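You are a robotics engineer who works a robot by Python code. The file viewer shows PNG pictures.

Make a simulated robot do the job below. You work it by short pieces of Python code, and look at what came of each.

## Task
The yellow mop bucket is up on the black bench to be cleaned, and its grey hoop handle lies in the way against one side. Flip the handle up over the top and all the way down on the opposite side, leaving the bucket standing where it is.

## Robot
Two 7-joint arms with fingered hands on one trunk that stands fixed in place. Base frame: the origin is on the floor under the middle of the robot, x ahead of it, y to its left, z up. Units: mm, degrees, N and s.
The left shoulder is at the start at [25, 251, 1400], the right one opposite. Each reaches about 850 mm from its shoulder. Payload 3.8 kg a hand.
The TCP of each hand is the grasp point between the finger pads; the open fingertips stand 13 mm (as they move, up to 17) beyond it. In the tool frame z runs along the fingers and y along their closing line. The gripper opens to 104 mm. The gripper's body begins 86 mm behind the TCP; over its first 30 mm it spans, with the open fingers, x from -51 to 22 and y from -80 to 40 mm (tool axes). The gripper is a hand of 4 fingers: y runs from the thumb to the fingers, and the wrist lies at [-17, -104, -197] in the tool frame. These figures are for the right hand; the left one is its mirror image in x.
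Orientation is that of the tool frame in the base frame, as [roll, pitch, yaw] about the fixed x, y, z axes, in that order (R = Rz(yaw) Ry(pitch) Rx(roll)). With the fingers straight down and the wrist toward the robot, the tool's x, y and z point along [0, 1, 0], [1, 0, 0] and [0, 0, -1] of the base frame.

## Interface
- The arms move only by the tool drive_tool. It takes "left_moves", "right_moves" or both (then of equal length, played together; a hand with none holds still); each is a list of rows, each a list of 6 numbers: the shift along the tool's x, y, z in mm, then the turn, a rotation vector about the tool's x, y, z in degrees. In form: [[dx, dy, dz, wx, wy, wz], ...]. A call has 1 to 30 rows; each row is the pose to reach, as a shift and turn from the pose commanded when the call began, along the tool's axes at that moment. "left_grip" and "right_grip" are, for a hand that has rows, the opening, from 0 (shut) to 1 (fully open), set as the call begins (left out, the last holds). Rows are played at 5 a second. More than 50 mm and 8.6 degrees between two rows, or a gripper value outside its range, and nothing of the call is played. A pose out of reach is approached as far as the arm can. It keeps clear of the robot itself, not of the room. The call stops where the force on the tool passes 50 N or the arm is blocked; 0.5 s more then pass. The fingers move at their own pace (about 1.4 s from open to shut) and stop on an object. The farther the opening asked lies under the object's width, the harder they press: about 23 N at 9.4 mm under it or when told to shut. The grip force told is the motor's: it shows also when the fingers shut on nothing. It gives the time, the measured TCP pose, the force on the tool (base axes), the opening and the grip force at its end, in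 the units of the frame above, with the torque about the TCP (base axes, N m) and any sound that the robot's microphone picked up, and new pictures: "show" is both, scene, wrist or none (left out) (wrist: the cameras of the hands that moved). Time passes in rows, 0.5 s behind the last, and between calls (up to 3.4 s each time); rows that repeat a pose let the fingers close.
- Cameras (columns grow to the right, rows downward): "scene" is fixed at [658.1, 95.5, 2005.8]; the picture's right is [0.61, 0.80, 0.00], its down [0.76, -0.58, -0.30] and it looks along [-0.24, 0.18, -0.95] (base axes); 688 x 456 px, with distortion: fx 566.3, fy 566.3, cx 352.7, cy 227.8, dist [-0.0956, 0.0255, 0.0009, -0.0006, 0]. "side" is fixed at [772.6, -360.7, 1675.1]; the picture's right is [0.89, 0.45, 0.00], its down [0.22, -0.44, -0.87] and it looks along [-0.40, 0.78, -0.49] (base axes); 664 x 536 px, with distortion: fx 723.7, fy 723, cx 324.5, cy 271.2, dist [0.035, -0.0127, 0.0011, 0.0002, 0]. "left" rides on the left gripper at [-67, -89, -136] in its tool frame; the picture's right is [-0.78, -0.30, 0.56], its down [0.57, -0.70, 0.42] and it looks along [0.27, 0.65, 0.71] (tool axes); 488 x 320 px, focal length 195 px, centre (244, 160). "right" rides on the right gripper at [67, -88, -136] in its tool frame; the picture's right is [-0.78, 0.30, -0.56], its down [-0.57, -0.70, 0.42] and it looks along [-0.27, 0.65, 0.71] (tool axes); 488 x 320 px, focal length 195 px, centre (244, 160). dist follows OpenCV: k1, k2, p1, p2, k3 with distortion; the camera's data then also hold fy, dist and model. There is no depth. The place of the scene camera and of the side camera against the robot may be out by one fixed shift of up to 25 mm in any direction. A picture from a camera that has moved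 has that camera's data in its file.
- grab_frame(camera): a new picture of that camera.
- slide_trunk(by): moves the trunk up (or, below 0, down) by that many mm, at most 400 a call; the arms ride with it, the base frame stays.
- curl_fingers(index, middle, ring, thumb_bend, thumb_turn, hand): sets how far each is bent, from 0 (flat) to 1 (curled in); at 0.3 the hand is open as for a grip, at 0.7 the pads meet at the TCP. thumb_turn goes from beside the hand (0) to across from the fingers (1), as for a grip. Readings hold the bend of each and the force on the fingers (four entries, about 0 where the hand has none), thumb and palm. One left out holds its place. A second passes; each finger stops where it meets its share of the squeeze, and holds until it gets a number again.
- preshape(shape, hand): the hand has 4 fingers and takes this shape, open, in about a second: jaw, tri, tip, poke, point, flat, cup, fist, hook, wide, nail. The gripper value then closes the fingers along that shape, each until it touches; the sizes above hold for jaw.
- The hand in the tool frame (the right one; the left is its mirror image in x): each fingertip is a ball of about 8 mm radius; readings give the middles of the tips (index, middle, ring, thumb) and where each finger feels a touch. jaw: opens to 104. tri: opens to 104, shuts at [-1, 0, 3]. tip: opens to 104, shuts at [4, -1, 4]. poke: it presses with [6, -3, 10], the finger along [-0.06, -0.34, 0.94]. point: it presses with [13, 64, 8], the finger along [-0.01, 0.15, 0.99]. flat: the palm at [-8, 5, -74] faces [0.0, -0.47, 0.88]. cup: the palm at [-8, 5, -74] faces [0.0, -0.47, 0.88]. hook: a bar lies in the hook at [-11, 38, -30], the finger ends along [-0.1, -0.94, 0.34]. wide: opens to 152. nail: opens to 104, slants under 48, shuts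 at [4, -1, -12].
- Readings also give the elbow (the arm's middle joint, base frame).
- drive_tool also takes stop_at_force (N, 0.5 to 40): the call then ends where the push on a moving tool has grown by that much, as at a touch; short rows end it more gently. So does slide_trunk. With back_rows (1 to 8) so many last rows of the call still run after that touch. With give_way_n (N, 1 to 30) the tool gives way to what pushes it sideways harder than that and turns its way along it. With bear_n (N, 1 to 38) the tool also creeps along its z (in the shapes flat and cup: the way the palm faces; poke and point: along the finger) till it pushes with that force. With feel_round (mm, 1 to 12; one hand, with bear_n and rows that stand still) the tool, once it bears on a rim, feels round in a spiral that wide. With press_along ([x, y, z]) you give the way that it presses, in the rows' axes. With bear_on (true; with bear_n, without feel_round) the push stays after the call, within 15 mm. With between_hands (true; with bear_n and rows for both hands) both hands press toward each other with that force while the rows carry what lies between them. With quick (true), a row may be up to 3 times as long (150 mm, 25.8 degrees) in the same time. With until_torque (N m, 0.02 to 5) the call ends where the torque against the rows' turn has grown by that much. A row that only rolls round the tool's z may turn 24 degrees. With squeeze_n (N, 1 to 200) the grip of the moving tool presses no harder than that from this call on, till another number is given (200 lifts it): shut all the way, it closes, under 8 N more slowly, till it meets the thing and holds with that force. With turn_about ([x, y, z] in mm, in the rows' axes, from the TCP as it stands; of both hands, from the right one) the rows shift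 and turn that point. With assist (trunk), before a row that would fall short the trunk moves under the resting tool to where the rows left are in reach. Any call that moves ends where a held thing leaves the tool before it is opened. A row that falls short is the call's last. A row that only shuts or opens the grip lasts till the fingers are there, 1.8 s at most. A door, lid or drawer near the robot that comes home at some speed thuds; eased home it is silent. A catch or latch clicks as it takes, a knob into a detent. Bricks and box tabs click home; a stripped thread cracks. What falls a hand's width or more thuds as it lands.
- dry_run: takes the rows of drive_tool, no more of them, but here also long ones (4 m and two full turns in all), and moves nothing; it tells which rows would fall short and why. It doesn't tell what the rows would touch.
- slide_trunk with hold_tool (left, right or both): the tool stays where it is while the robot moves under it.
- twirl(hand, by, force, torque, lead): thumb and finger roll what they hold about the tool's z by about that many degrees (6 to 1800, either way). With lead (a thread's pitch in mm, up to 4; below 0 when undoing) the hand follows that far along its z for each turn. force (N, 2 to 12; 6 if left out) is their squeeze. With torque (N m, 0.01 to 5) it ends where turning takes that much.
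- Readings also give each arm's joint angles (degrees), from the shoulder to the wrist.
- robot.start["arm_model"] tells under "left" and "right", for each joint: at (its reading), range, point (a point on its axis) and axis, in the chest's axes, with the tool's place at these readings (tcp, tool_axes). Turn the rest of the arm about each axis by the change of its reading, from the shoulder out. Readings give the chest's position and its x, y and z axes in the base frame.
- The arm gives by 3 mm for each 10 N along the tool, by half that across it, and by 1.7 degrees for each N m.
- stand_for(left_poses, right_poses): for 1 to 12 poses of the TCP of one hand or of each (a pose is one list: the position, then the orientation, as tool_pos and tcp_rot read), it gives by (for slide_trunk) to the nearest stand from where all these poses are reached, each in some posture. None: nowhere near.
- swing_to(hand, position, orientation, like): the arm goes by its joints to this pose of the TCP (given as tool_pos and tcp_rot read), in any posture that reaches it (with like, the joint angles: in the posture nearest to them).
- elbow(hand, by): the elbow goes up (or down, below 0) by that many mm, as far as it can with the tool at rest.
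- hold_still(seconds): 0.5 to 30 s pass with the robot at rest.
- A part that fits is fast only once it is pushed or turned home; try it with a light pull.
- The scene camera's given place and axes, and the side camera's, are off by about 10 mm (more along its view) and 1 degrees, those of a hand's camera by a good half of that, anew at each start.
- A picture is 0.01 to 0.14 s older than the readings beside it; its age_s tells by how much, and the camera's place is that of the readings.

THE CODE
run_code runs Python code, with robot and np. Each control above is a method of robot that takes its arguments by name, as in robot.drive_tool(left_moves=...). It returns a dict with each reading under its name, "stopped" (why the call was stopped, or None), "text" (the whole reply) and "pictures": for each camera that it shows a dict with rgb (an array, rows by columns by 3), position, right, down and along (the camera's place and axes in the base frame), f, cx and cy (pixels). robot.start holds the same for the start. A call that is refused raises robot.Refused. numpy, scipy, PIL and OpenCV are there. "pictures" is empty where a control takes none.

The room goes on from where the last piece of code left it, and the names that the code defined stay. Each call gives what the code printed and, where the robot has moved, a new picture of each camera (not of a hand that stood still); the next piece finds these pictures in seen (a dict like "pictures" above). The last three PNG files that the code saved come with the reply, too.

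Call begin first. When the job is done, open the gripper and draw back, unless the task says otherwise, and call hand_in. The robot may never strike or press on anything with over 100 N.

Request:
begin()

```text
The code runs in /workdir/runs/start0.
time: 0.0
left_tool_pos: [448.4, 390.9, 1427.3]
left_tcp_rot: [-179.9, 0.2, 90.0]
left_contact_force: [0.7, 0.0, 0.8]
left_wrist_torque: [-0.01, -0.01, -0.01]
left_width: 103.7
left_grip_force: 0.0
left_shape: jaw
left_bend: [0.3, 0.3, 0.3, 0.3, 0.98]
left_finger forces: [0.0, 0.0, 0.0, 0.0, 0.1, 0.0]
left_fingertips: [[-12.4, 58.8, 3.0], [10.8, 59.1, 4.3], [35.4, 59.3, 0.0], [-0.7, -59.9, 1.0]]
left_joint angles: [-9.3, 117.1, 33.0, 107.0, 103.2, -68.8, 32.3]
left_elbow: [76.4, 530.3, 1555.6]
right_tool_pos: [432.2, -23.0, 1431.8]
right_tcp_rot: [-179.9, 0.0, 90.0]
right_contact_force: [-0.1, -0.8, -0.4]
right_wrist_torque: [0.0, 0.03, 0.02]
right_width: 103.7
right_grip_force: 0.1
right_shape: jaw
right_bend: [0.3, 0.3, 0.3, 0.3, 0.98]
right_finger forces: [0.1, 0.0, 0.0, 0.1, 0.1, 0.0]
right_fingertips: [[11.9, 59.3, 2.8], [-11.4, 60.0, 3.6], [-34.8, 59.4, 0.1], [0.4, -59.8, 0.7]]
right_joint angles: [124.0, 20.0, -84.9, 103.4, -92.6, 94.5, -96.8]
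right_elbow: [284.7, -333.3, 1572.9]
trunk travel left (down, up): [-550.0, 206.0]
chest position: [9.0, 0.4, 1399.5]
chest axes: [[0.9999, 0.0, -0.0146], [0.0, 1.0, -0.0011], [0.0146, 0.0011, 0.9999]]
at 0 s; pictures: scene, right, left, side
```

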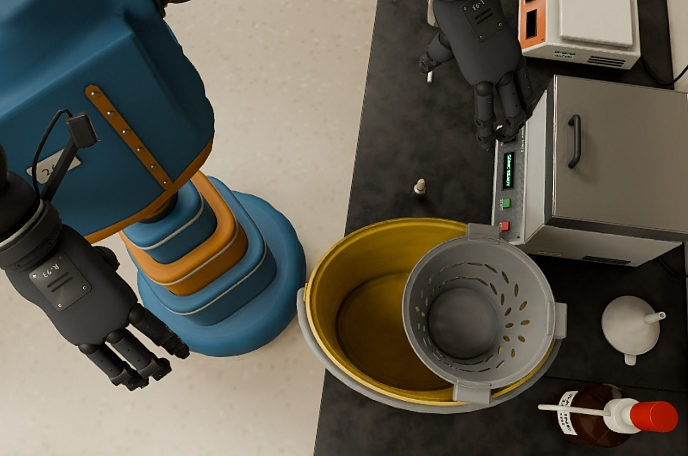

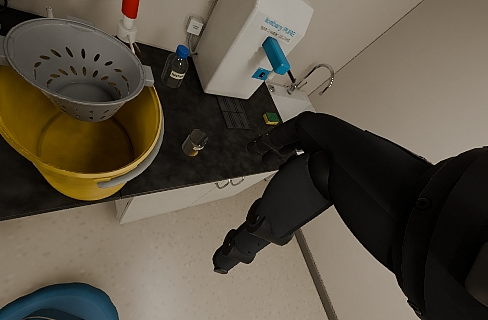

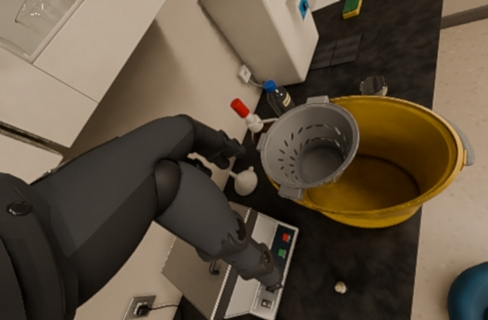

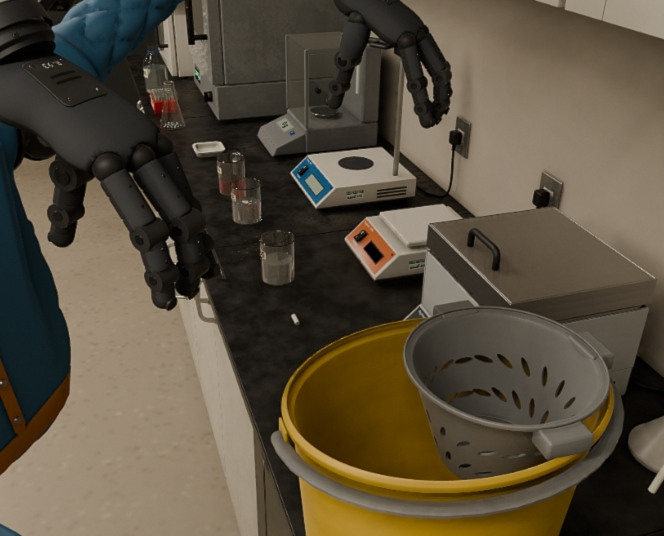

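```python
import numpy as np, cv2
from PIL import Image
S=robot.start
print(S.keys())
for k,p in S['pictures'].items():
    print(k,{a:(b if a!='rgb' else b.shape) for a,b in p.items()})
print(S['arm_model'])
def up(p,name,box=None,s=3):
    im=Image.fromarray(p['rgb'])
    if box: im=im.crop(box)
    im=im.resize((int(im.width*s),int(im.height*s)),Image.LANCZOS); im.save(name)
up(S['pictures']['scene'],'a.png',(270,180,630,456),4)
up(S['pictures']['side'],'b.png',(250,280,664,536),3.5)
up(S['pictures']['right'],'c.png',(0,0,280,230),4.5)
```

```text
dict_keys(['stopped', 'text', 'time', 'left_tool_pos', 'left_tcp_rot', 'left_contact_force', 'left_wrist_torque', 'left_width', 'left_grip_force', 'left_shape', 'left_bend', 'left_finger forces', 'left_fingertips', 'left_joint angles', 'left_elbow', 'right_tool_pos', 'right_tcp_rot', 'right_contact_force', 'right_wrist_torque', 'right_width', 'right_grip_force', 'right_shape', 'right_bend', 'right_finger forces', 'right_fingertips', 'right_joint angles', 'right_elbow', 'trunk travel left (down, up)', 'chest position', 'chest axes', 'pictures', 'arm_model'])
scene {'position': array([ 658.1,   95.5, 2005.8]), 'right': array([0.6051, 0.7962, 0.    ]), 'down': array([ 0.7584, -0.5763, -0.3045]), 'along': array([-0.2424,  0.1842, -0.9525]), 'f': 566.3, 'cx': 352.7, 'cy': 227.8, 'fy': 566.3, 'dist': array([-0.0956,  0.0255,  0.0009, -0.0006,  0.    ]), 'model': 'radial', 'age_s': 0.016, 'rgb': (456, 688, 3)}
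right {'position': array([ 343.5,   44. , 1567.7]), 'right': array([ 0.2962, -0.7763,  0.5565]), 'down': array([-0.7021, -0.5719, -0.4241]), 'along': array([ 0.6475, -0.2651, -0.7144]), 'f': 195.2, 'cx': 244.0, 'cy': 160.0, 'age_s': 0.02, 'rgb': (320, 488, 3)}
left {'position': array([ 357.6,  323.8, 1564. ]), 'right': array([-0.295 , -0.7764, -0.5569]), 'down': array([-0.7017,  0.5717, -0.4251]), 'along': array([ 0.6485,  0.2654, -0.7135]), 'f': 195.2, 'cx': 244.0, 'cy': 160.0, 'age_s': 0.028, 'rgb': (320, 488, 3)}
side {'position': array([ 772.6, -360.7, 1675.1]), 'right': array([0.8907, 0.4546, 0.    ]), 'down': array([ 0.2234, -0.4377, -0.8709]), 'along': array([-0.3959,  0.7757, -0.4914]), 'f': 723.7, 'cx': 324.5, 'cy': 271.2, 'fy': 723.0, 'dist': array([ 0.035 , -0.0127,  0.0011,  0.0002,  0.    ]), 'model': 'radial', 'age_s': 0.029, 'rgb': (536, 664, 3)}
{'left': {'at': [-9.27, 117.1, 33.03, 107.02, 103.2, -68.79, 32.34], 'range': [[-66.0, 170.0], [-23.0, 147.0], [-147.0, 147.0], [2.0, 144.0], [-164.0, 164.0], [-115.0, 115.0], [-172.0, 172.0]], 'point': [[16.6, 180.0, 1.0], [16.6, 249.1, 1.1], [23.6, 335.1, 44.7], [66.7, 528.5, 156.7], [157.0, 504.1, 191.3], [327.8, 403.3, 231.5], [361.6, 403.4, 188.1]], 'axis': [[0.0, -1.0, -0.0011], [0.9873, 0.0002, -0.1588], [-0.0723, -0.8897, -0.4508], [0.4196, 0.3829, -0.823], [-0.844, 0.4982, -0.1985], [-0.421, -0.8448, -0.3302], [-0.6151, -0.0016, 0.7884]], 'slides': [False, False, False, False, False, False, False], 'tcp': [435.5, 386.9, 36.7], 'tool_axes': [[-0.0009, 1.0, 0.0014], [0.9999, 0.0009, 0.0168], [0.0168, 0.0014, -0.9999]]}, 'right': {'at': [123.97, 20.01, -84.9, 103.4, -92.6, 94.51, -96.85], 'range': [[-66.0, 170.0], [-23.0, 147.0], [-147.0, 147.0], [2.0, 144.0], [-164.0, 164.0], [-115.0, 115.0], [-172.0, 172.0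]], 'point': [[16.7, -183.2, 0.6], [16.7, -252.2, 0.5], [91.9, -285.4, 51.4], [274.4, -335.1, 178.1], [302.7, -244.3, 208.1], [311.9, -44.0, 235.7], [345.7, -44.0, 192.3]], 'axis': [[0.0, -1.0, -0.0011], [0.5607, 0.0009, -0.828], [0.778, -0.3428, 0.5265], [-0.5837, -0.0844, 0.8076], [0.0457, 0.9896, 0.1365], [-0.7834, 0.1203, -0.6098], [0.6143, 0.001, -0.7891]], 'slides': [False, False, False, False, False, False, False], 'tcp': [419.5, -27.0, 40.9], 'tool_axes': [[0.0003, 1.0, 0.0015], [0.9999, -0.0003, 0.0157], [0.0157, 0.0014, -0.9999]]}}
at 0 s; pictures: a.png, b.png, c.png
```

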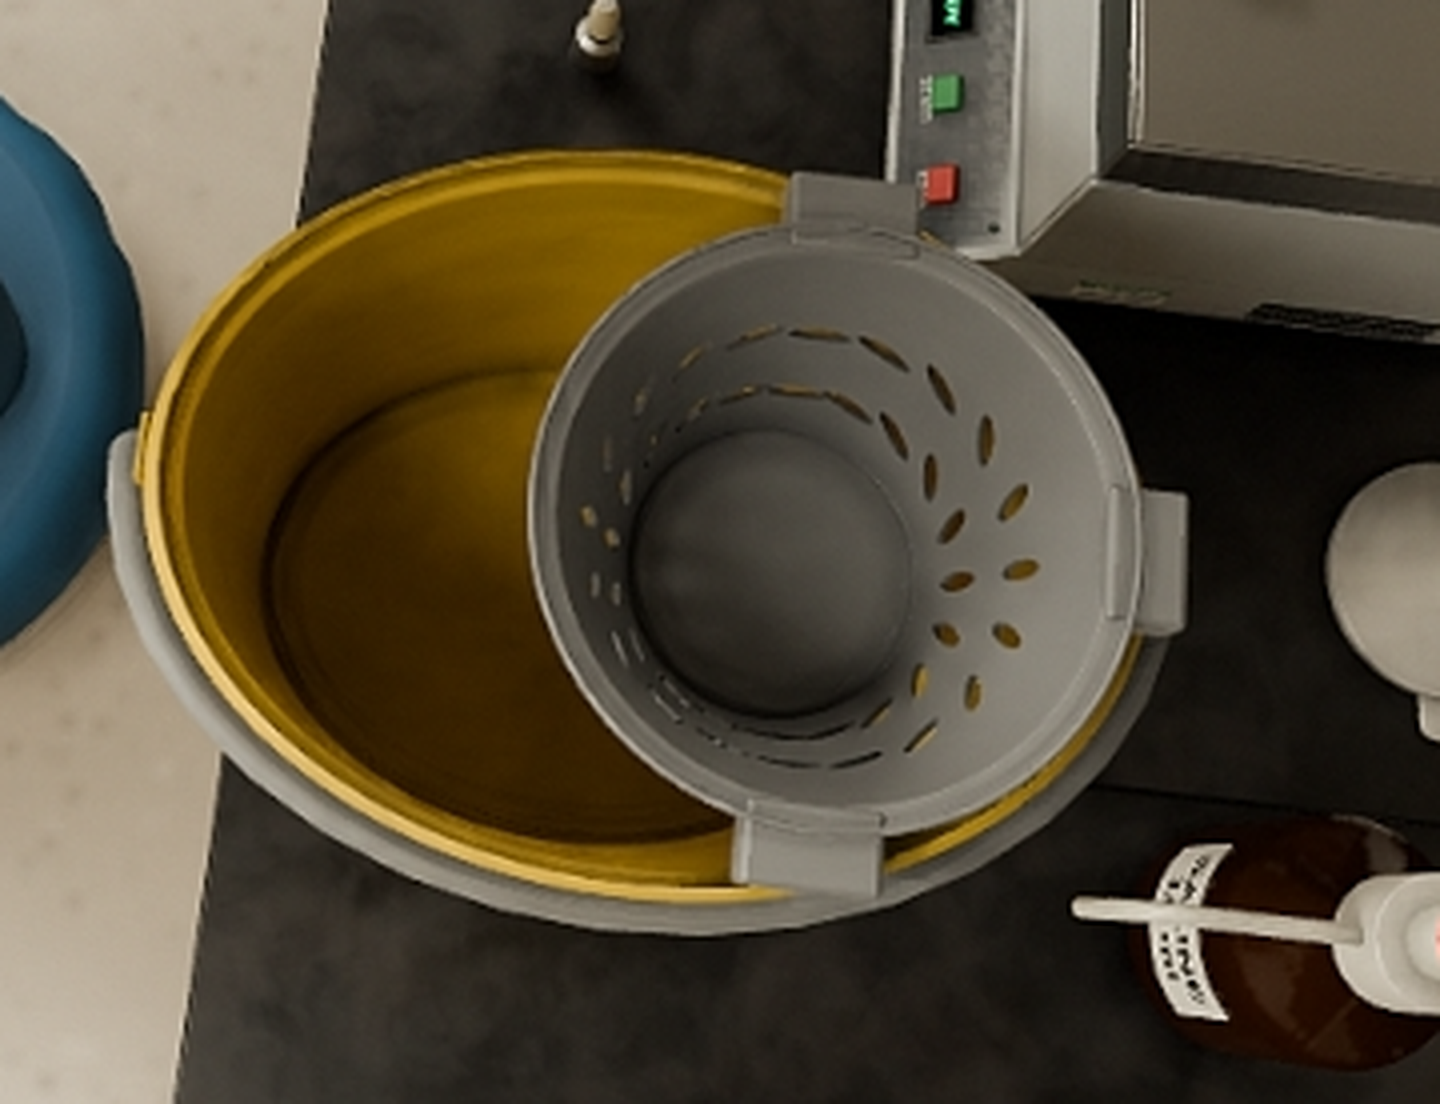

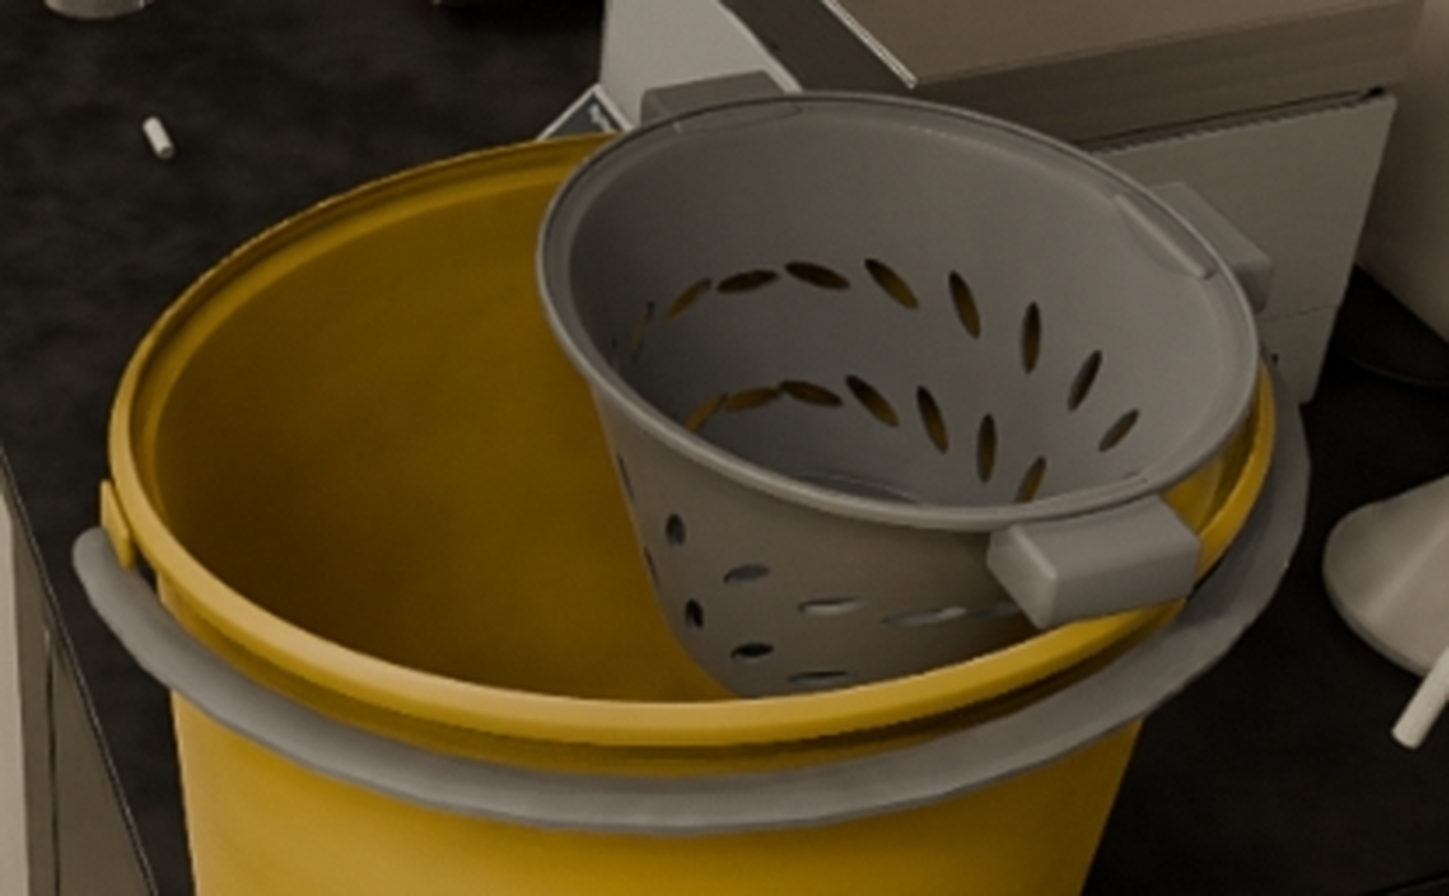

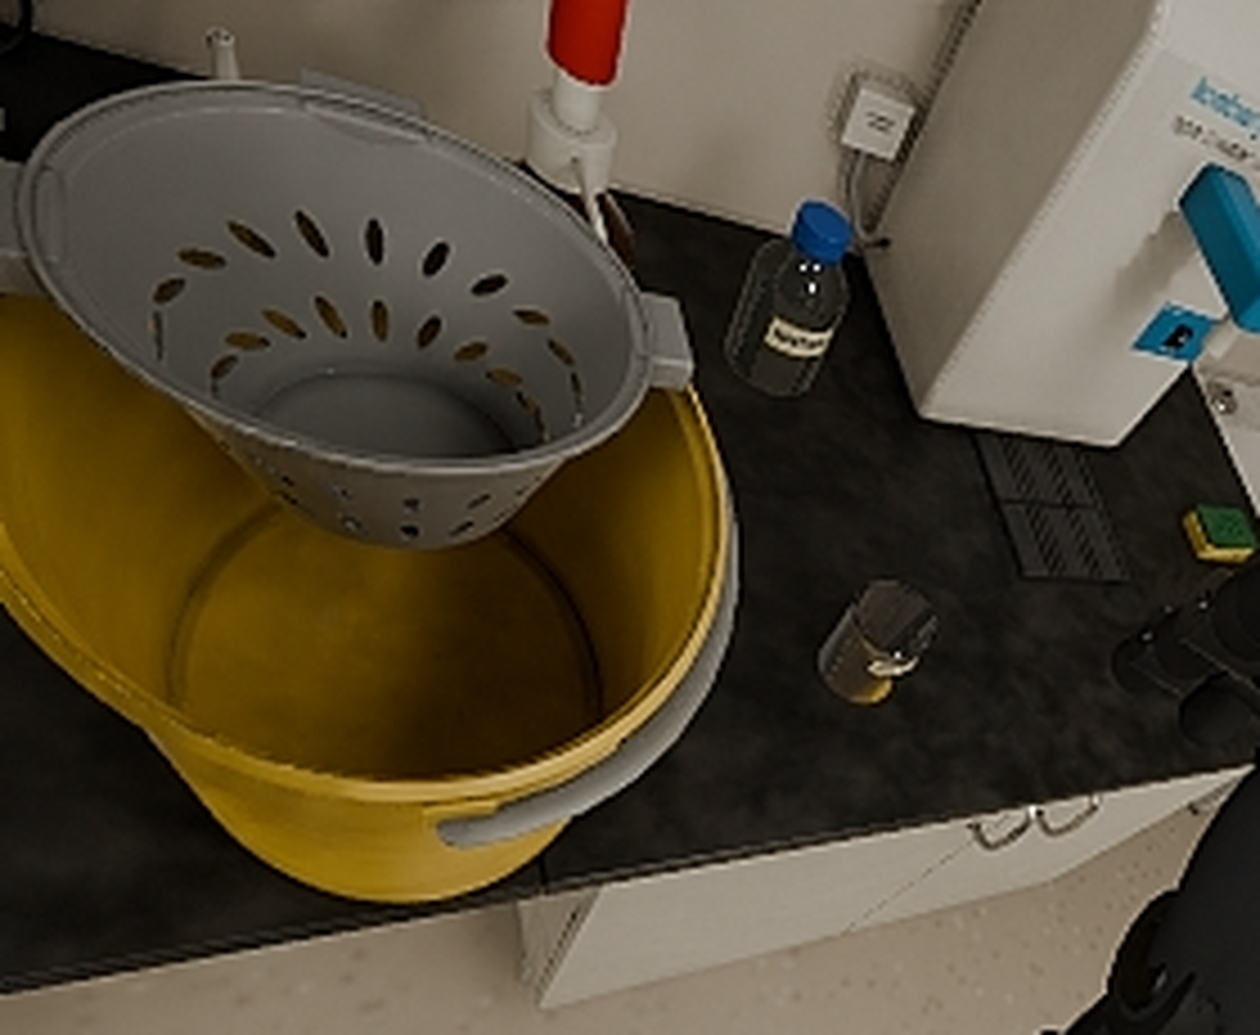

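```python
from scipy.spatial.transform import Rotation as Rot
from scipy.optimize import least_squares
def ray(p,u,v):
    fy=p.get('fy',p['f'])
    if 'dist' in p:
        K=np.array([[p['f'],0,p['cx']],[0,fy,p['cy']],[0,0,1.]])
        x,y=cv2.undistortPoints(np.array([[[u,v]]],float),K,np.array(p['dist'],float))[0,0]
    else: x,y=(u-p['cx'])/p['f'],(v-p['cy'])/fy
    d=x*np.array(p['right'])+y*np.array(p['down'])+np.array(p['along'])
    return np.array(p['position'],float),d/np.linalg.norm(d)
def proj(p,X):
    X=np.atleast_2d(X).astype(float)-p['position']
    c=np.stack([X@p['right'],X@p['down'],X@p['along']],1)
    x,y=c[:,0]/c[:,2],c[:,1]/c[:,2]
    if 'dist' in p:
        k1,k2,p1,p2,k3=p['dist']; r2=x*x+y*y; f=1+k1*r2+k2*r2**2+k3*r2**3
        x,y=x*f+2*p1*x*y+p2*(r2+2*x*x), y*f+p1*(r2+2*y*y)+2*p2*x*y
    return np.stack([p['f']*x+p['cx'],p.get('fy',p['f'])*y+p['cy']],1)
def tri(obs):
    A=np.zeros((3,3));b=np.zeros(3)
    for p,u,v in obs:
        o,d=ray(p,u,v);M=np.eye(3)-np.outer(d,d);A+=M;b+=M@o
    X=np.linalg.solve(A,b)
    return X,[np.round(proj(p,X)[0]-[u,v],1) for p,u,v in obs]
def atz(p,u,v,z):
    o,d=ray(p,u,v);return o+d*(z-o[2])/d[2]
P0=S['pictures'];sc,sd,pr,pl=P0['scene'],P0['side'],P0['right'],P0['left']
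up(pl,'a.png',(230,70,488,260),5.5)
print('pivot',tri([(sc,270+122/4,180+445/4),(sd,250+92/3.5,280+548/3.5),(pr,452/4.5,831/4.5)]))
print('clip R outer far corner',tri([(sc,270+880/4,180+893/4),(sd,250+1198/3.5,280+545/3.5)]))
print('clip R outer near corner',tri([(sc,270+750/4,180+882/4),(sd,250+1055/3.5,280+575/3.5),(pr,690/4.5,358/4.5)]))
print('stir bar',tri([(sc,430,77),(sd,295,319)]))
```

```text
pivot (array([ 467.42913094,  131.8333138 , 1146.3510544 ]), [array([-3.9, -1.1]), array([2.7, 2.6]), array([-1.5, -2.1])])
clip R outer far corner (array([ 765.89362848,  251.51902965, 1177.85485821]), [array([-3.6, -3.2]), array([7.2, 0.6])])
clip R outer near corner (array([ 733.53461212,  211.98019946, 1181.36922725]), [array([-6.6, -1.4]), array([6.9, 3.7]), array([-2. , -2.7])])
stir bar (array([193.69259059, 660.96147905, 905.6271513 ]), [array([-2.3, -1.4]), array([3. , 0.6])])
at 0 s; pictures: a.png
```

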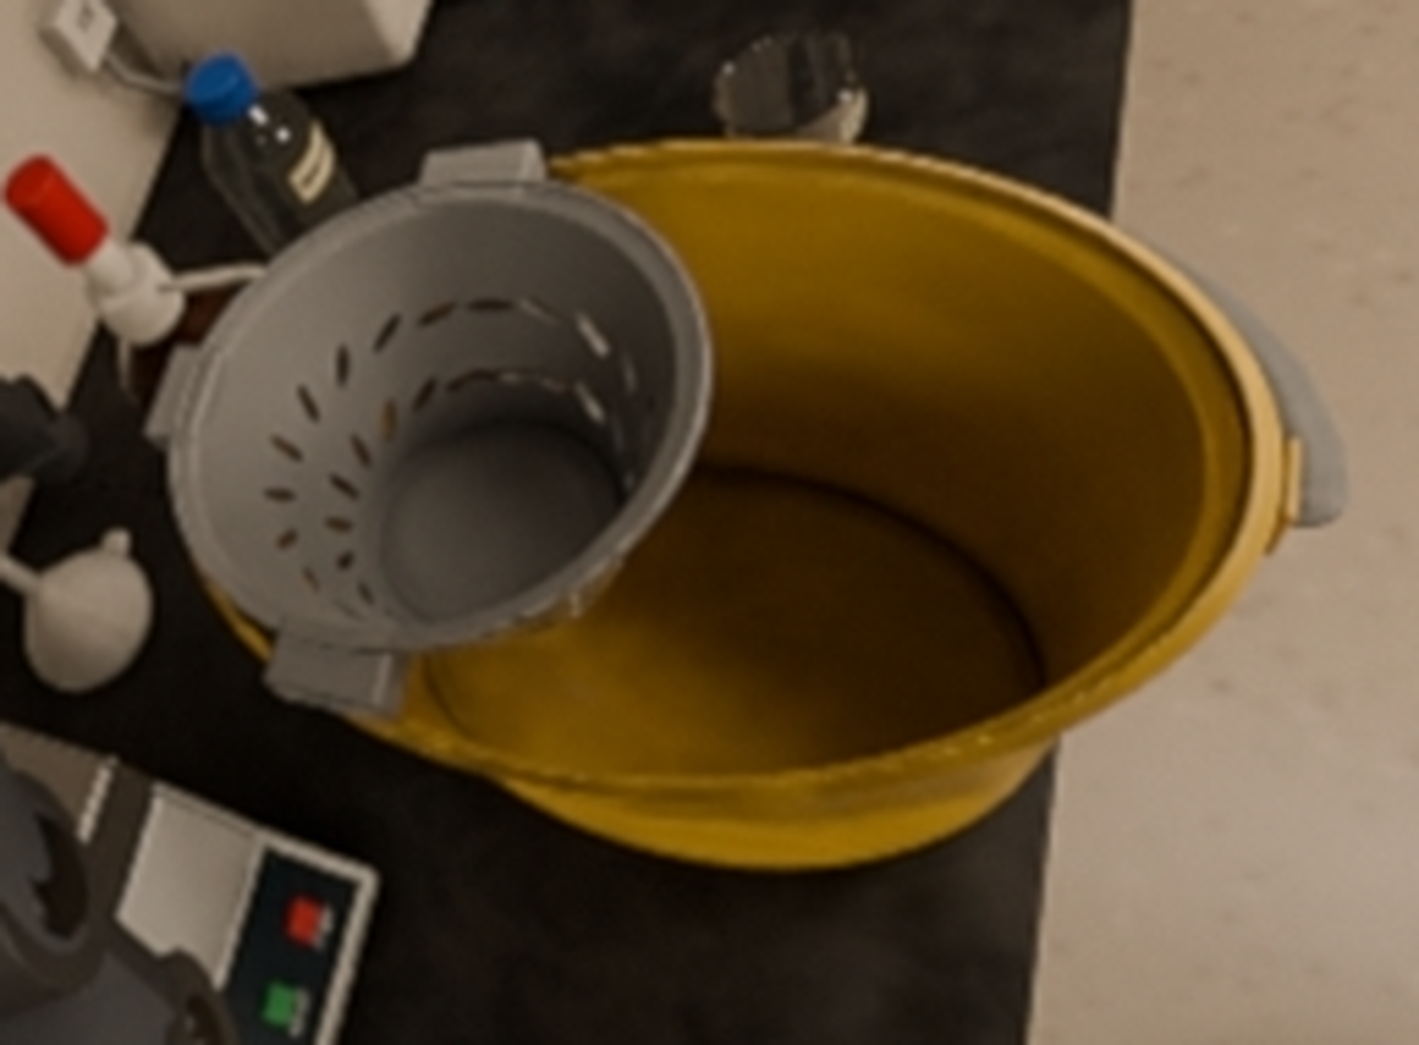

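```python
def sc_(L,o,s): return np.array(L,float)/s+np.array(o)-0.5+0.5/s
rim={'scene':sc_([(152,480),(157,560),(182,620),(235,705),(330,785),(480,858),(600,886),(700,895),(950,840),(1050,765),(1125,660),(168,395),(210,315),(300,232),(450,173),(620,157),(770,180)],(270,180),4),
'side':sc_([(120,440),(150,535),(300,640),(500,705),(700,718),(900,695),(1100,632),(1230,525),(1265,420),(155,335),(250,245),(400,175),(560,141)],(250,280),3.5),
'right':sc_([(10,575),(150,710),(300,778),(420,792),(550,765),(660,690),(718,570),(718,470),(690,400)],(0,0),4.5),
'left':sc_([(600,157),(750,147),(900,160),(1050,200),(1180,275),(1250,380),(1268,470),(1250,560),(1170,650),(1050,715),(900,762),(700,790),(500,775),(380,730),(230,610)],(230,70),5.5)}
han={'scene':sc_([(125,540),(160,640),(240,750),(350,830),(500,893),(690,920),(880,890),(1040,798),(1120,705),(1150,650)],(270,180),4),
'side':sc_([(130,620),(220,700),(400,775),(650,803),(900,770),(1100,700),(1230,610),(1285,500)],(250,280),3.5),
'right':sc_([(520,820),(600,780),(680,700),(725,610)],(0,0),4.5),
'left':sc_([(1322,440),(1290,360),(1240,300)],(230,70),5.5)}
piv={'scene':sc_([(124,447)],(270,180),4),'side':sc_([(94,550)],(250,280),3.5),'right':sc_([(455,831)],(0,0),4.5),'left':sc_([(1320,503)],(230,70),5.5)}
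def adj(p,d):
    q=dict(p);R=Rot.from_rotvec(np.radians(d[3:6])).as_matrix()
    q['position']=p['position']+d[:3]
    for k in('right','down','along'):q[k]=R@p[k]
    return q
Z=np.array([0,0,1.])
def frame(m):
    y=np.radians(m[2]);return np.array([np.cos(y),np.sin(y),0]),np.array([np.sin(y),-np.cos(y),0])
def rimpts(m,n=360):
    u,v=frame(m);t=np.linspace(0,2*np.pi,n)
    return np.array([m[0],m[1],m[3]])+np.outer(m[4]*np.cos(t),u)+np.outer(m[5]*np.sin(t),v)
def hanpts(m,ang=None,n=180):
    u,v=frame(m);t=np.linspace(0,np.pi,n);a=np.radians(m[9] if ang is None else ang)
    return np.array([m[0],m[1],m[6]])+np.outer(-m[7]*np.cos(t),u)+np.outer(m[8]*np.sin(t),np.cos(a)*v+np.sin(a)*Z)
def cdist(c,pts):
    A=c[:-1];B=c[1:];out=[]
    for q in pts:
        d=B-A;t=np.clip(((q-A)*d).sum(1)/((d*d).sum(1)+1e-9),0,1);e=q-(A+t[:,None]*d);n=np.linalg.norm(e,axis=1);i=n.argmin()
        out.append(n[i]*np.sign(d[i,0]*e[i,1]-d[i,1]*e[i,0]))
    return np.array(out)
names=['scene','side','right','left'];sig={'scene':[14]*3+[.7]*3,'side':[14]*3+[.7]*3,'right':[4]*3+[.4]*3,'left':[4]*3+[.4]*3}
def res(x):
    m=x[:10];r=[]
    for i,k in enumerate(names):
        d=x[10+6*i:16+6*i];p=adj(P0[k],d)
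        r+=list(cdist(proj(p,rimpts(m)),rim[k])/.7)+list(cdist(proj(p,hanpts(m)),han[k])/.8)+list((proj(p,hanpts(m)[0])[0]-piv[k][0])/.8)+list(d/np.array(sig[k]))
    return np.array(r)
x0=np.r_[598,270,46,1165,180,130,1146,195,150,-10,np.zeros(24)]
f=least_squares(res,x0);m=f.x[:10];print(np.round(m,1),f.cost);print(np.round(f.x[10:].reshape(4,6),1))
print('sd',np.round(np.sqrt(np.diag(np.linalg.inv(f.jac.T@f.jac)))[:10],1))
camadj={k:f.x[10+6*i:16+6*i] for i,k in enumerate(names)}
def overlay(p,curves,name,box=None,s=3):
    im=Image.fromarray(p['rgb']);box=box or (0,0,im.width,im.height);im=im.crop(box);im=np.array(im.resize((int(im.width*s),int(im.height*s)),Image.LANCZOS))
    for c,col in curves:
        c=np.atleast_2d(c);c=c[(c-p['position'])@p['along']>10]
        if not len(c): continue
        q=(proj(p,c)+.5-np.array(box[:2]))*s
        for a in q:
            if np.all(np.abs(a)<1e4): cv2.circle(im,(int(a[0]),int(a[1])),1 if len(q)>20 else 4,col,-1)
    Image.fromarray(im).save(name)
cs=[(rimpts(m),(255,0,0)),(hanpts(m),(0,255,0))]
overlay(adj(sc,camadj['scene']),cs,'a.png',(270,180,630,456),3)
overlay(adj(sd,camadj['side']),cs,'b.png',(250,280,664,536),3)
```

```text
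[ 6.0750e+02  2.7200e+02  4.4600e+01  1.1517e+03  1.8760e+02  1.3880e+02
  1.1320e+03  2.0090e+02  1.4690e+02 -6.0000e-01] 59.469841446513364
[[-7.4  0.5 -8.8 -0.4  0.  -0.3]
 [-5.9 -2.4 -2.4 -0.3 -1.  -0. ]
 [-6.  -1.   7.3  0.   0.2  0.6]
 [ 7.1  1.2 -6.3  0.6 -0.6 -0.1]]
sd [4.7 3.9 0.3 7.3 2.8 2.  7.6 3.  2.2 0.7]
at 0 s; pictures: a.png, b.png
```

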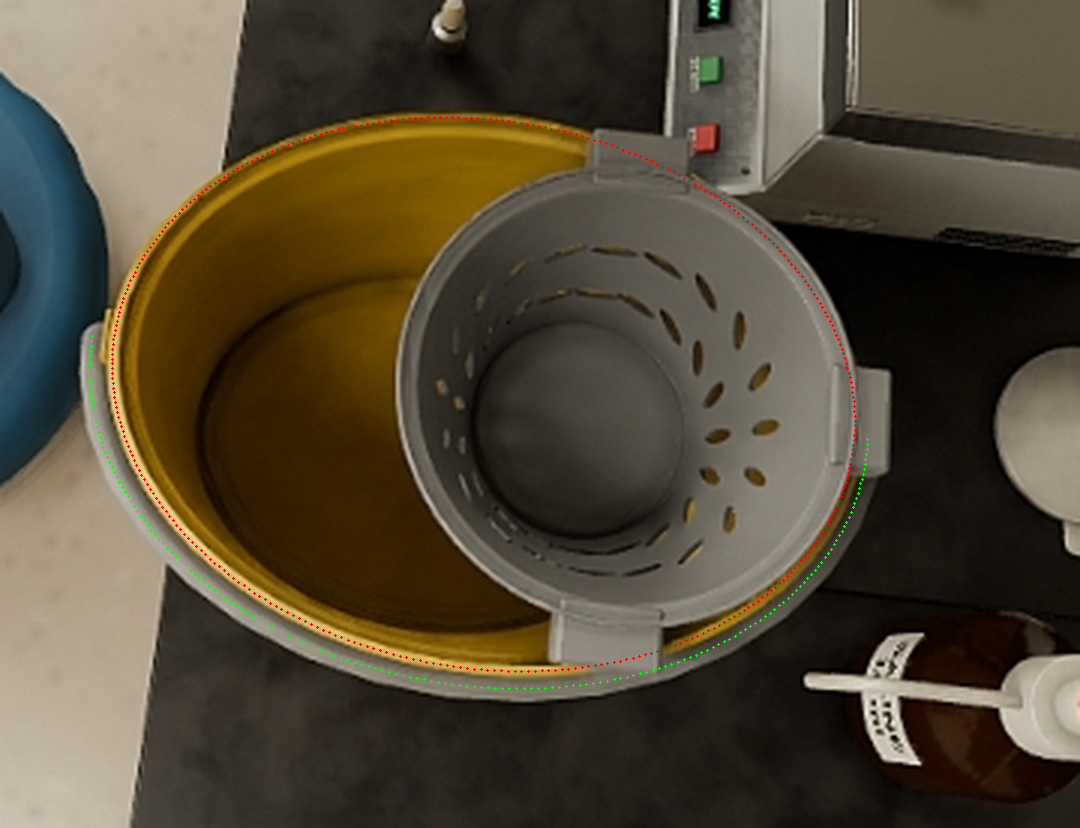

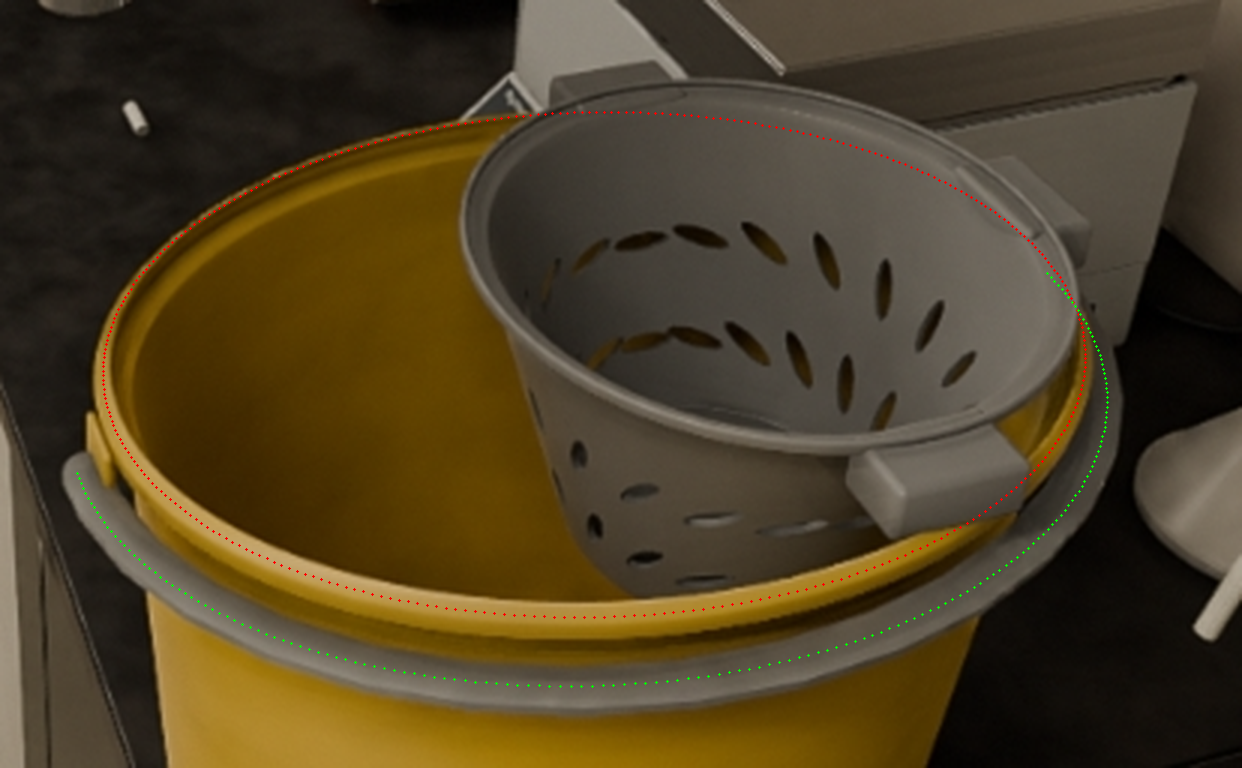

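```python
np.set_printoptions(suppress=True,precision=2,linewidth=150)
ims=[]
for c in (0.0,0.5,0.7,0.8,0.9,1.0):
    r=robot.curl_fingers(index=c,middle=c,ring=c,thumb_bend=0.1,hand='left')
    print(c,r['left_bend'],r['left_fingertips'])
    p=robot.grab_frame(camera='side')['pictures']['side']
    ims.append(cv2.resize(p['rgb'][0:170,300:490],None,fx=2.5,fy=2.5,interpolation=cv2.INTER_CUBIC))
Image.fromarray(np.vstack([np.hstack(ims[:3]),np.hstack(ims[3:])])).save('a.png')
r=robot.preshape(shape='hook',hand='left');print(r['text'])
```

```text
0.0 [0.07, 0.0, 0.0, 0.15, 0.98] [[-15.8, 87.1, -14.3], [11.4, 105.5, -18.7], [39.3, 96.9, -23.9], [2.2, -73.1, -4.8]]
0.5 [0.37, 0.26, 0.31, 0.13, 0.98] [[-11.0, 50.1, 4.7], [10.6, 64.5, 6.9], [34.6, 58.3, 1.2], [2.4, -72.9, -4.9]]
0.7 [0.6, 0.57, 0.62, 0.12, 0.98] [[-8.6, 17.2, 6.5], [11.4, 21.3, 7.1], [31.1, 18.1, 2.7], [2.4, -72.9, -4.9]]
0.8 [0.77, 0.78, 0.78, 0.12, 0.98] [[-6.0, -5.5, -7.0], [10.8, -8.5, -12.0], [29.0, -9.0, -14.4], [2.4, -72.9, -4.9]]
0.9 [0.83, 0.88, 0.87, 0.11, 0.98] [[-5.6, -13.4, -20.5], [10.4, -14.3, -33.5], [27.6, -17.9, -34.2], [1.1, -73.8, -5.3]]
1.0 [0.9, 0.97, 0.95, 0.1, 0.98] [[-6.7, -17.0, -38.0], [10.6, -11.6, -50.8], [29.2, -16.7, -54.1], [1.1, -73.8, -5.3]]
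time: 10.2
left_tool_pos: [446.0, 387.7, 1428.4]
left_tcp_rot: [-179.8, 0.2, 90.0]
left_contact_force: [0.6, 1.0, -0.3]
left_wrist_torque: [-0.02, 0.01, 0.0]
left_width: 40.0
left_grip_force: 0.1
left_shape: hook
left_bend: [0.56, 0.5, 0.54, 0.76, 0.13]
left_finger forces: [0.0, 0.0, 0.0, 0.0, 0.1, 0.0]
left_fingertips: [[-11.4, 36.4, -14.2], [11.2, 39.7, -8.6], [32.6, 34.3, -14.2], [-49.2, 48.3, -41.7]]
left_joint angles: [-9.0, 117.2, 33.1, 107.1, 103.5, -69.0, 32.5]
left_elbow: [78.1, 528.2, 1555.7]
right_tool_pos: [432.5, -23.2, 1431.6]
right_tcp_rot: [-179.9, 0.1, 90.0]
right_contact_force: [-0.2, 0.1, -0.5]
right_wrist_torque: [-0.01, -0.01, 0.03]
right_width: 103.7
right_grip_force: 0.1
right_shape: jaw
right_bend: [0.3, 0.3, 0.3, 0.3, 0.98]
right_finger forces: [0.0, 0.0, 0.0, 0.0, 0.0, 0.1]
right_fingertips: [[11.9, 59.3, 2.8], [-11.4, 60.0, 3.6], [-34.8, 59.4, 0.1], [0.4, -59.8, 0.7]]
right_joint angles: [123.9, 20.0, -84.9, 103.3, -92.6, 94.5, -96.9]
right_elbow: [284.7, -333.3, 1572.9]
trunk travel left (down, up): [-550.0, 206.0]
chest position: [9.0, 0.4, 1399.5]
chest axes: [[0.9999, 0.0, -0.0146], [0.0, 1.0, -0.0011], [0.0146, 0.0011, 0.9999]]
at 10 s; pictures: scene, left, side, a.png
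```

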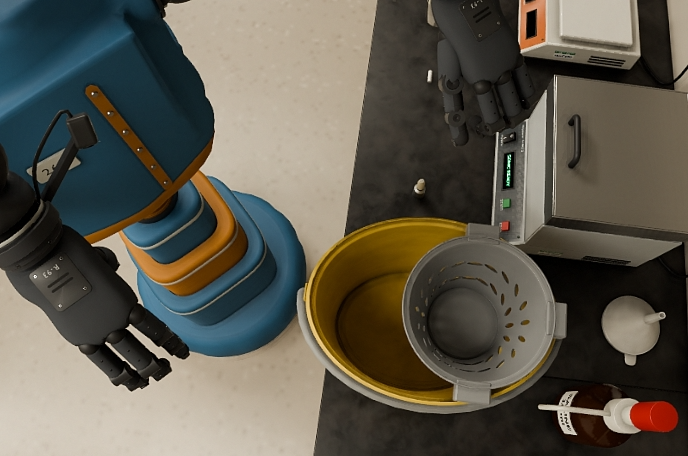

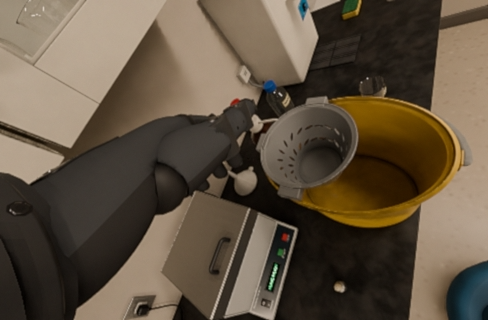

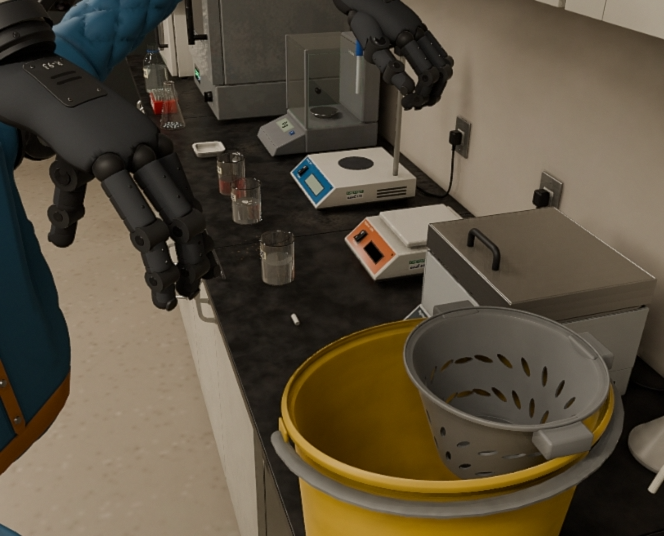

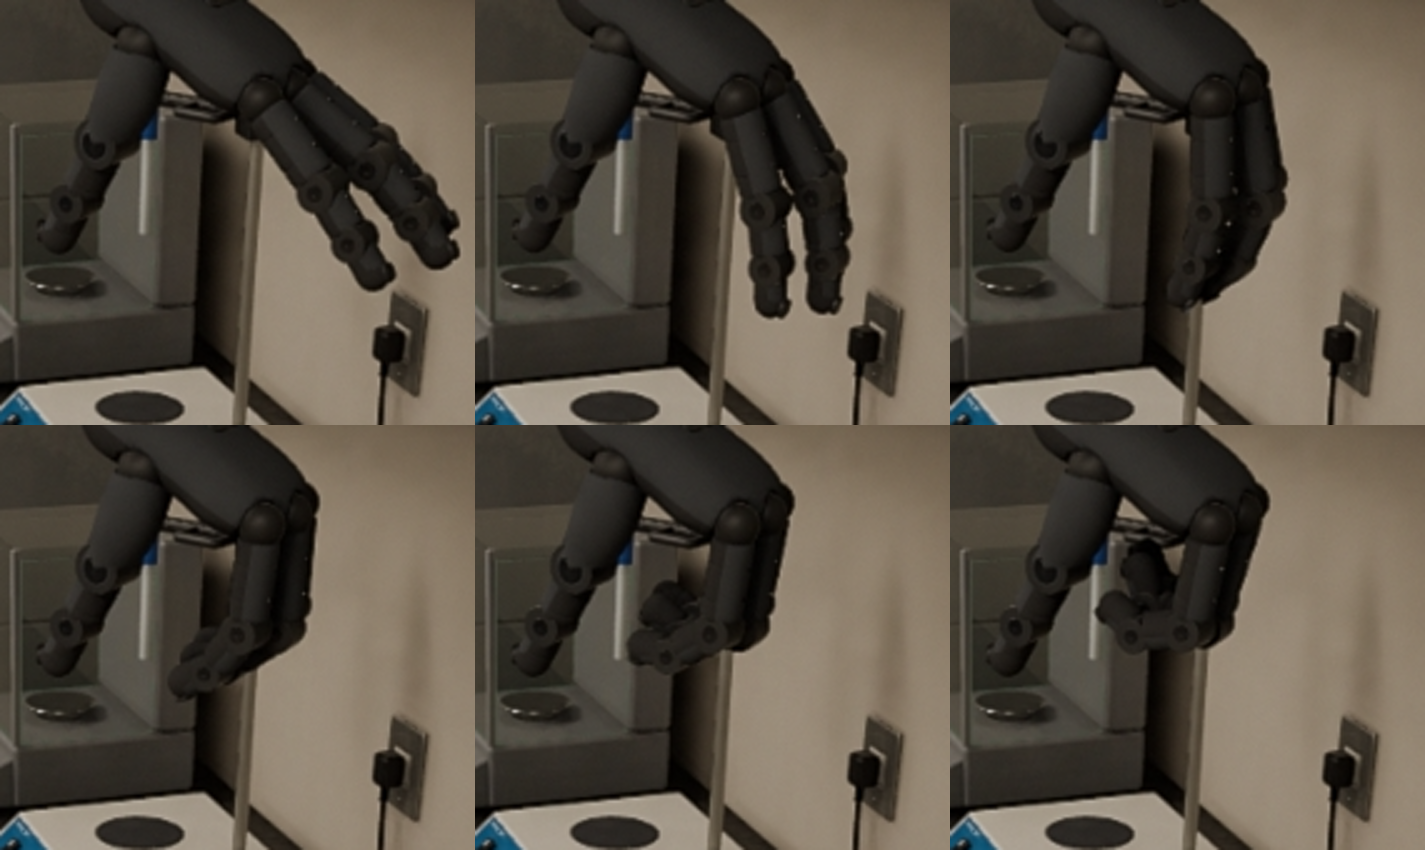

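```python
last=r
def pose(h,rd=None):
    rd=rd or last
    return np.array(rd[h+'_tool_pos'],float),Rot.from_euler('xyz',rd[h+'_tcp_rot'],degrees=True).as_matrix()
def rows_for(h,wps,step=25,astep=5):
    p0,R0=pose(h);rows=[];pa,Ra=p0,R0
    for pb,Rb in wps:
        rv=Rot.from_matrix(Ra.T@Rb).as_rotvec()
        n=max(1,int(np.ceil(max(np.linalg.norm(pb-pa)/step,np.degrees(np.linalg.norm(rv))/astep))))
        for i in range(1,n+1):
            p=pa+(pb-pa)*i/n;R=Ra@Rot.from_rotvec(rv*i/n).as_matrix()
            rows.append([float(a) for a in np.r_[R0.T@(p-p0),np.degrees(Rot.from_matrix(R0.T@R).as_rotvec())]])
        pa,Ra=pb,Rb
    return rows
def brief(r,h):
    print('t',r['time'],'stopped',r['stopped'],'pos',r[h+'_tool_pos'],'rot',r[h+'_tcp_rot'],'F',r[h+'_contact_force'],'ff',r[h+'_finger forces'])
def go(h,wps,step=25,astep=5,hold=0,**kw):
    global last
    rows=rows_for(h,wps,step,astep);rows+=[rows[-1]]*hold
    last=robot.drive_tool(**{h+'_moves':rows},**kw);brief(last,h);return last
def dry(h,wps,step=1000,astep=60):
    r=robot.dry_run(**{h+'_moves':rows_for(h,wps,step,astep)});print(r['text'])
def rz(a):return Rot.from_euler('z',a,degrees=True).as_matrix()
def ry(a):return Rot.from_euler('y',a,degrees=True).as_matrix()
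def rx(a):return Rot.from_euler('x',a,degrees=True).as_matrix()
Rdown=np.array([[0,1,0],[1,0,0],[0,0,-1.]]).T
A={k:adj(P0[k],camadj[k]) for k in names}
print('beaker top',tri([(A['right'],198,137),(A['left'],374,86)]))
print('dropper',tri([(A['scene'],420,188),(A['left'],340,287)]))
print('stir',tri([(A['scene'],430,77),(A['side'],295,319)]))
print('red cap',tri([(A['scene'],660,417),(A['left'],236,102)]))
print('bath corner',tri([(A['scene'],552,216),(A['side'],511,304)]))
Rr=rz(-15)@ry(-35)@Rdown;pr_=np.array([350,15,1190])-Rr@np.array([67,-88,-136])
print(pr_)
dry('right',[(pr_,Rr)])
def hframe(th,t,m_=None):
    mm=m if m_ is None else m_
    u,v=frame(mm);th=np.radians(th);t=np.radians(t)
    r_=np.cos(th)*v+np.sin(th)*Z;n=-np.sin(th)*v+np.cos(th)*Z
    P=np.array([mm[0],mm[1],mm[6]])-mm[7]*np.cos(t)*u+mm[8]*np.sin(t)*r_
    T=mm[7]*np.sin(t)*u+mm[8]*np.cos(t)*r_;T/=np.linalg.norm(T)
    N=np.cross(T,n);N*=np.sign(N@r_)
    return P,T,N,n
def handR(th,t,g):
    # g: angle of tool z from the inward normal, toward -n
    P,T,N,n=hframe(th,t);g=np.radians(g)
    z=-np.cos(g)*N-np.sin(g)*n
    return np.stack([T,np.cross(z,T),z],1)
t0=58
P,T,N,n=hframe(0,t0);print(P,T,N,handR(0,t0,72))
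wp=[(P+N*30+Z*130,handR(0,t0,72)),(P+N*30-Z*30,handR(0,t0,72))]
for th,g in [(0,72),(30,50),(60,25),(90,0),(120,-10),(150,-20),(180,-30)]:
    R=handR(th,t0,g);wp.append((hframe(th,t0)[0]-R@np.array([10,-5,-35]),R))
dry('left',wp)
```

```text
beaker top (array([822.16,  37.  , 983.24]), [array([-0.4,  0.5]), array([-0.4, -0.6])])
dropper (array([395.06, 459.24, 922.33]), [array([ 0.5, -0.1]), array([ 0.4, -0. ])])
stir (array([188.96, 666.05, 877.86]), [array([0.1, 0.1]), array([-0.2, -0. ])])
red cap (array([ 921.15,  410.4 , 1206.63]), [array([-1. ,  0.6]), array([-0.5,  0.1])])
bath corner (array([ 614.08,  535.95, 1116.47]), [array([0.5, 0.4]), array([-0.7, -0.1])])
[ 477.64  -88.56 1129.07]
every row is in reach
right fingertips at the last pose, as now bent (base frame): [[527.0, -91.0, 1162.0], [522.0, -114.0, 1162.0], [513.0, -136.0, 1165.0], [429.0, -77.0, 1096.0]]
[ 619.23  108.54 1132.  ] [0.94 0.34 0.  ] [ 0.34 -0.94  0.  ] [[ 0.94  0.33 -0.11]
 [ 0.34 -0.89  0.29]
 [ 0.   -0.31 -0.95]]
left hand would fall short: row 2, 3, 4, 5, 6, 10 (row 2: joint 1, 2 at its end (1 is at the shoulder); short by 128.0 mm and 24.0 degrees; another posture of the arm reaches the last pose; with assist the robot looks for a place from which the rows are in reach)
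left fingertips at the last pose, as now bent (base frame): [[474.0, 255.0, 1157.0], [488.0, 273.0, 1158.0], [489.0, 296.0, 1156.0], [443.0, 224.0, 1181.0]]
at 10 s; pictures: scene, side
```

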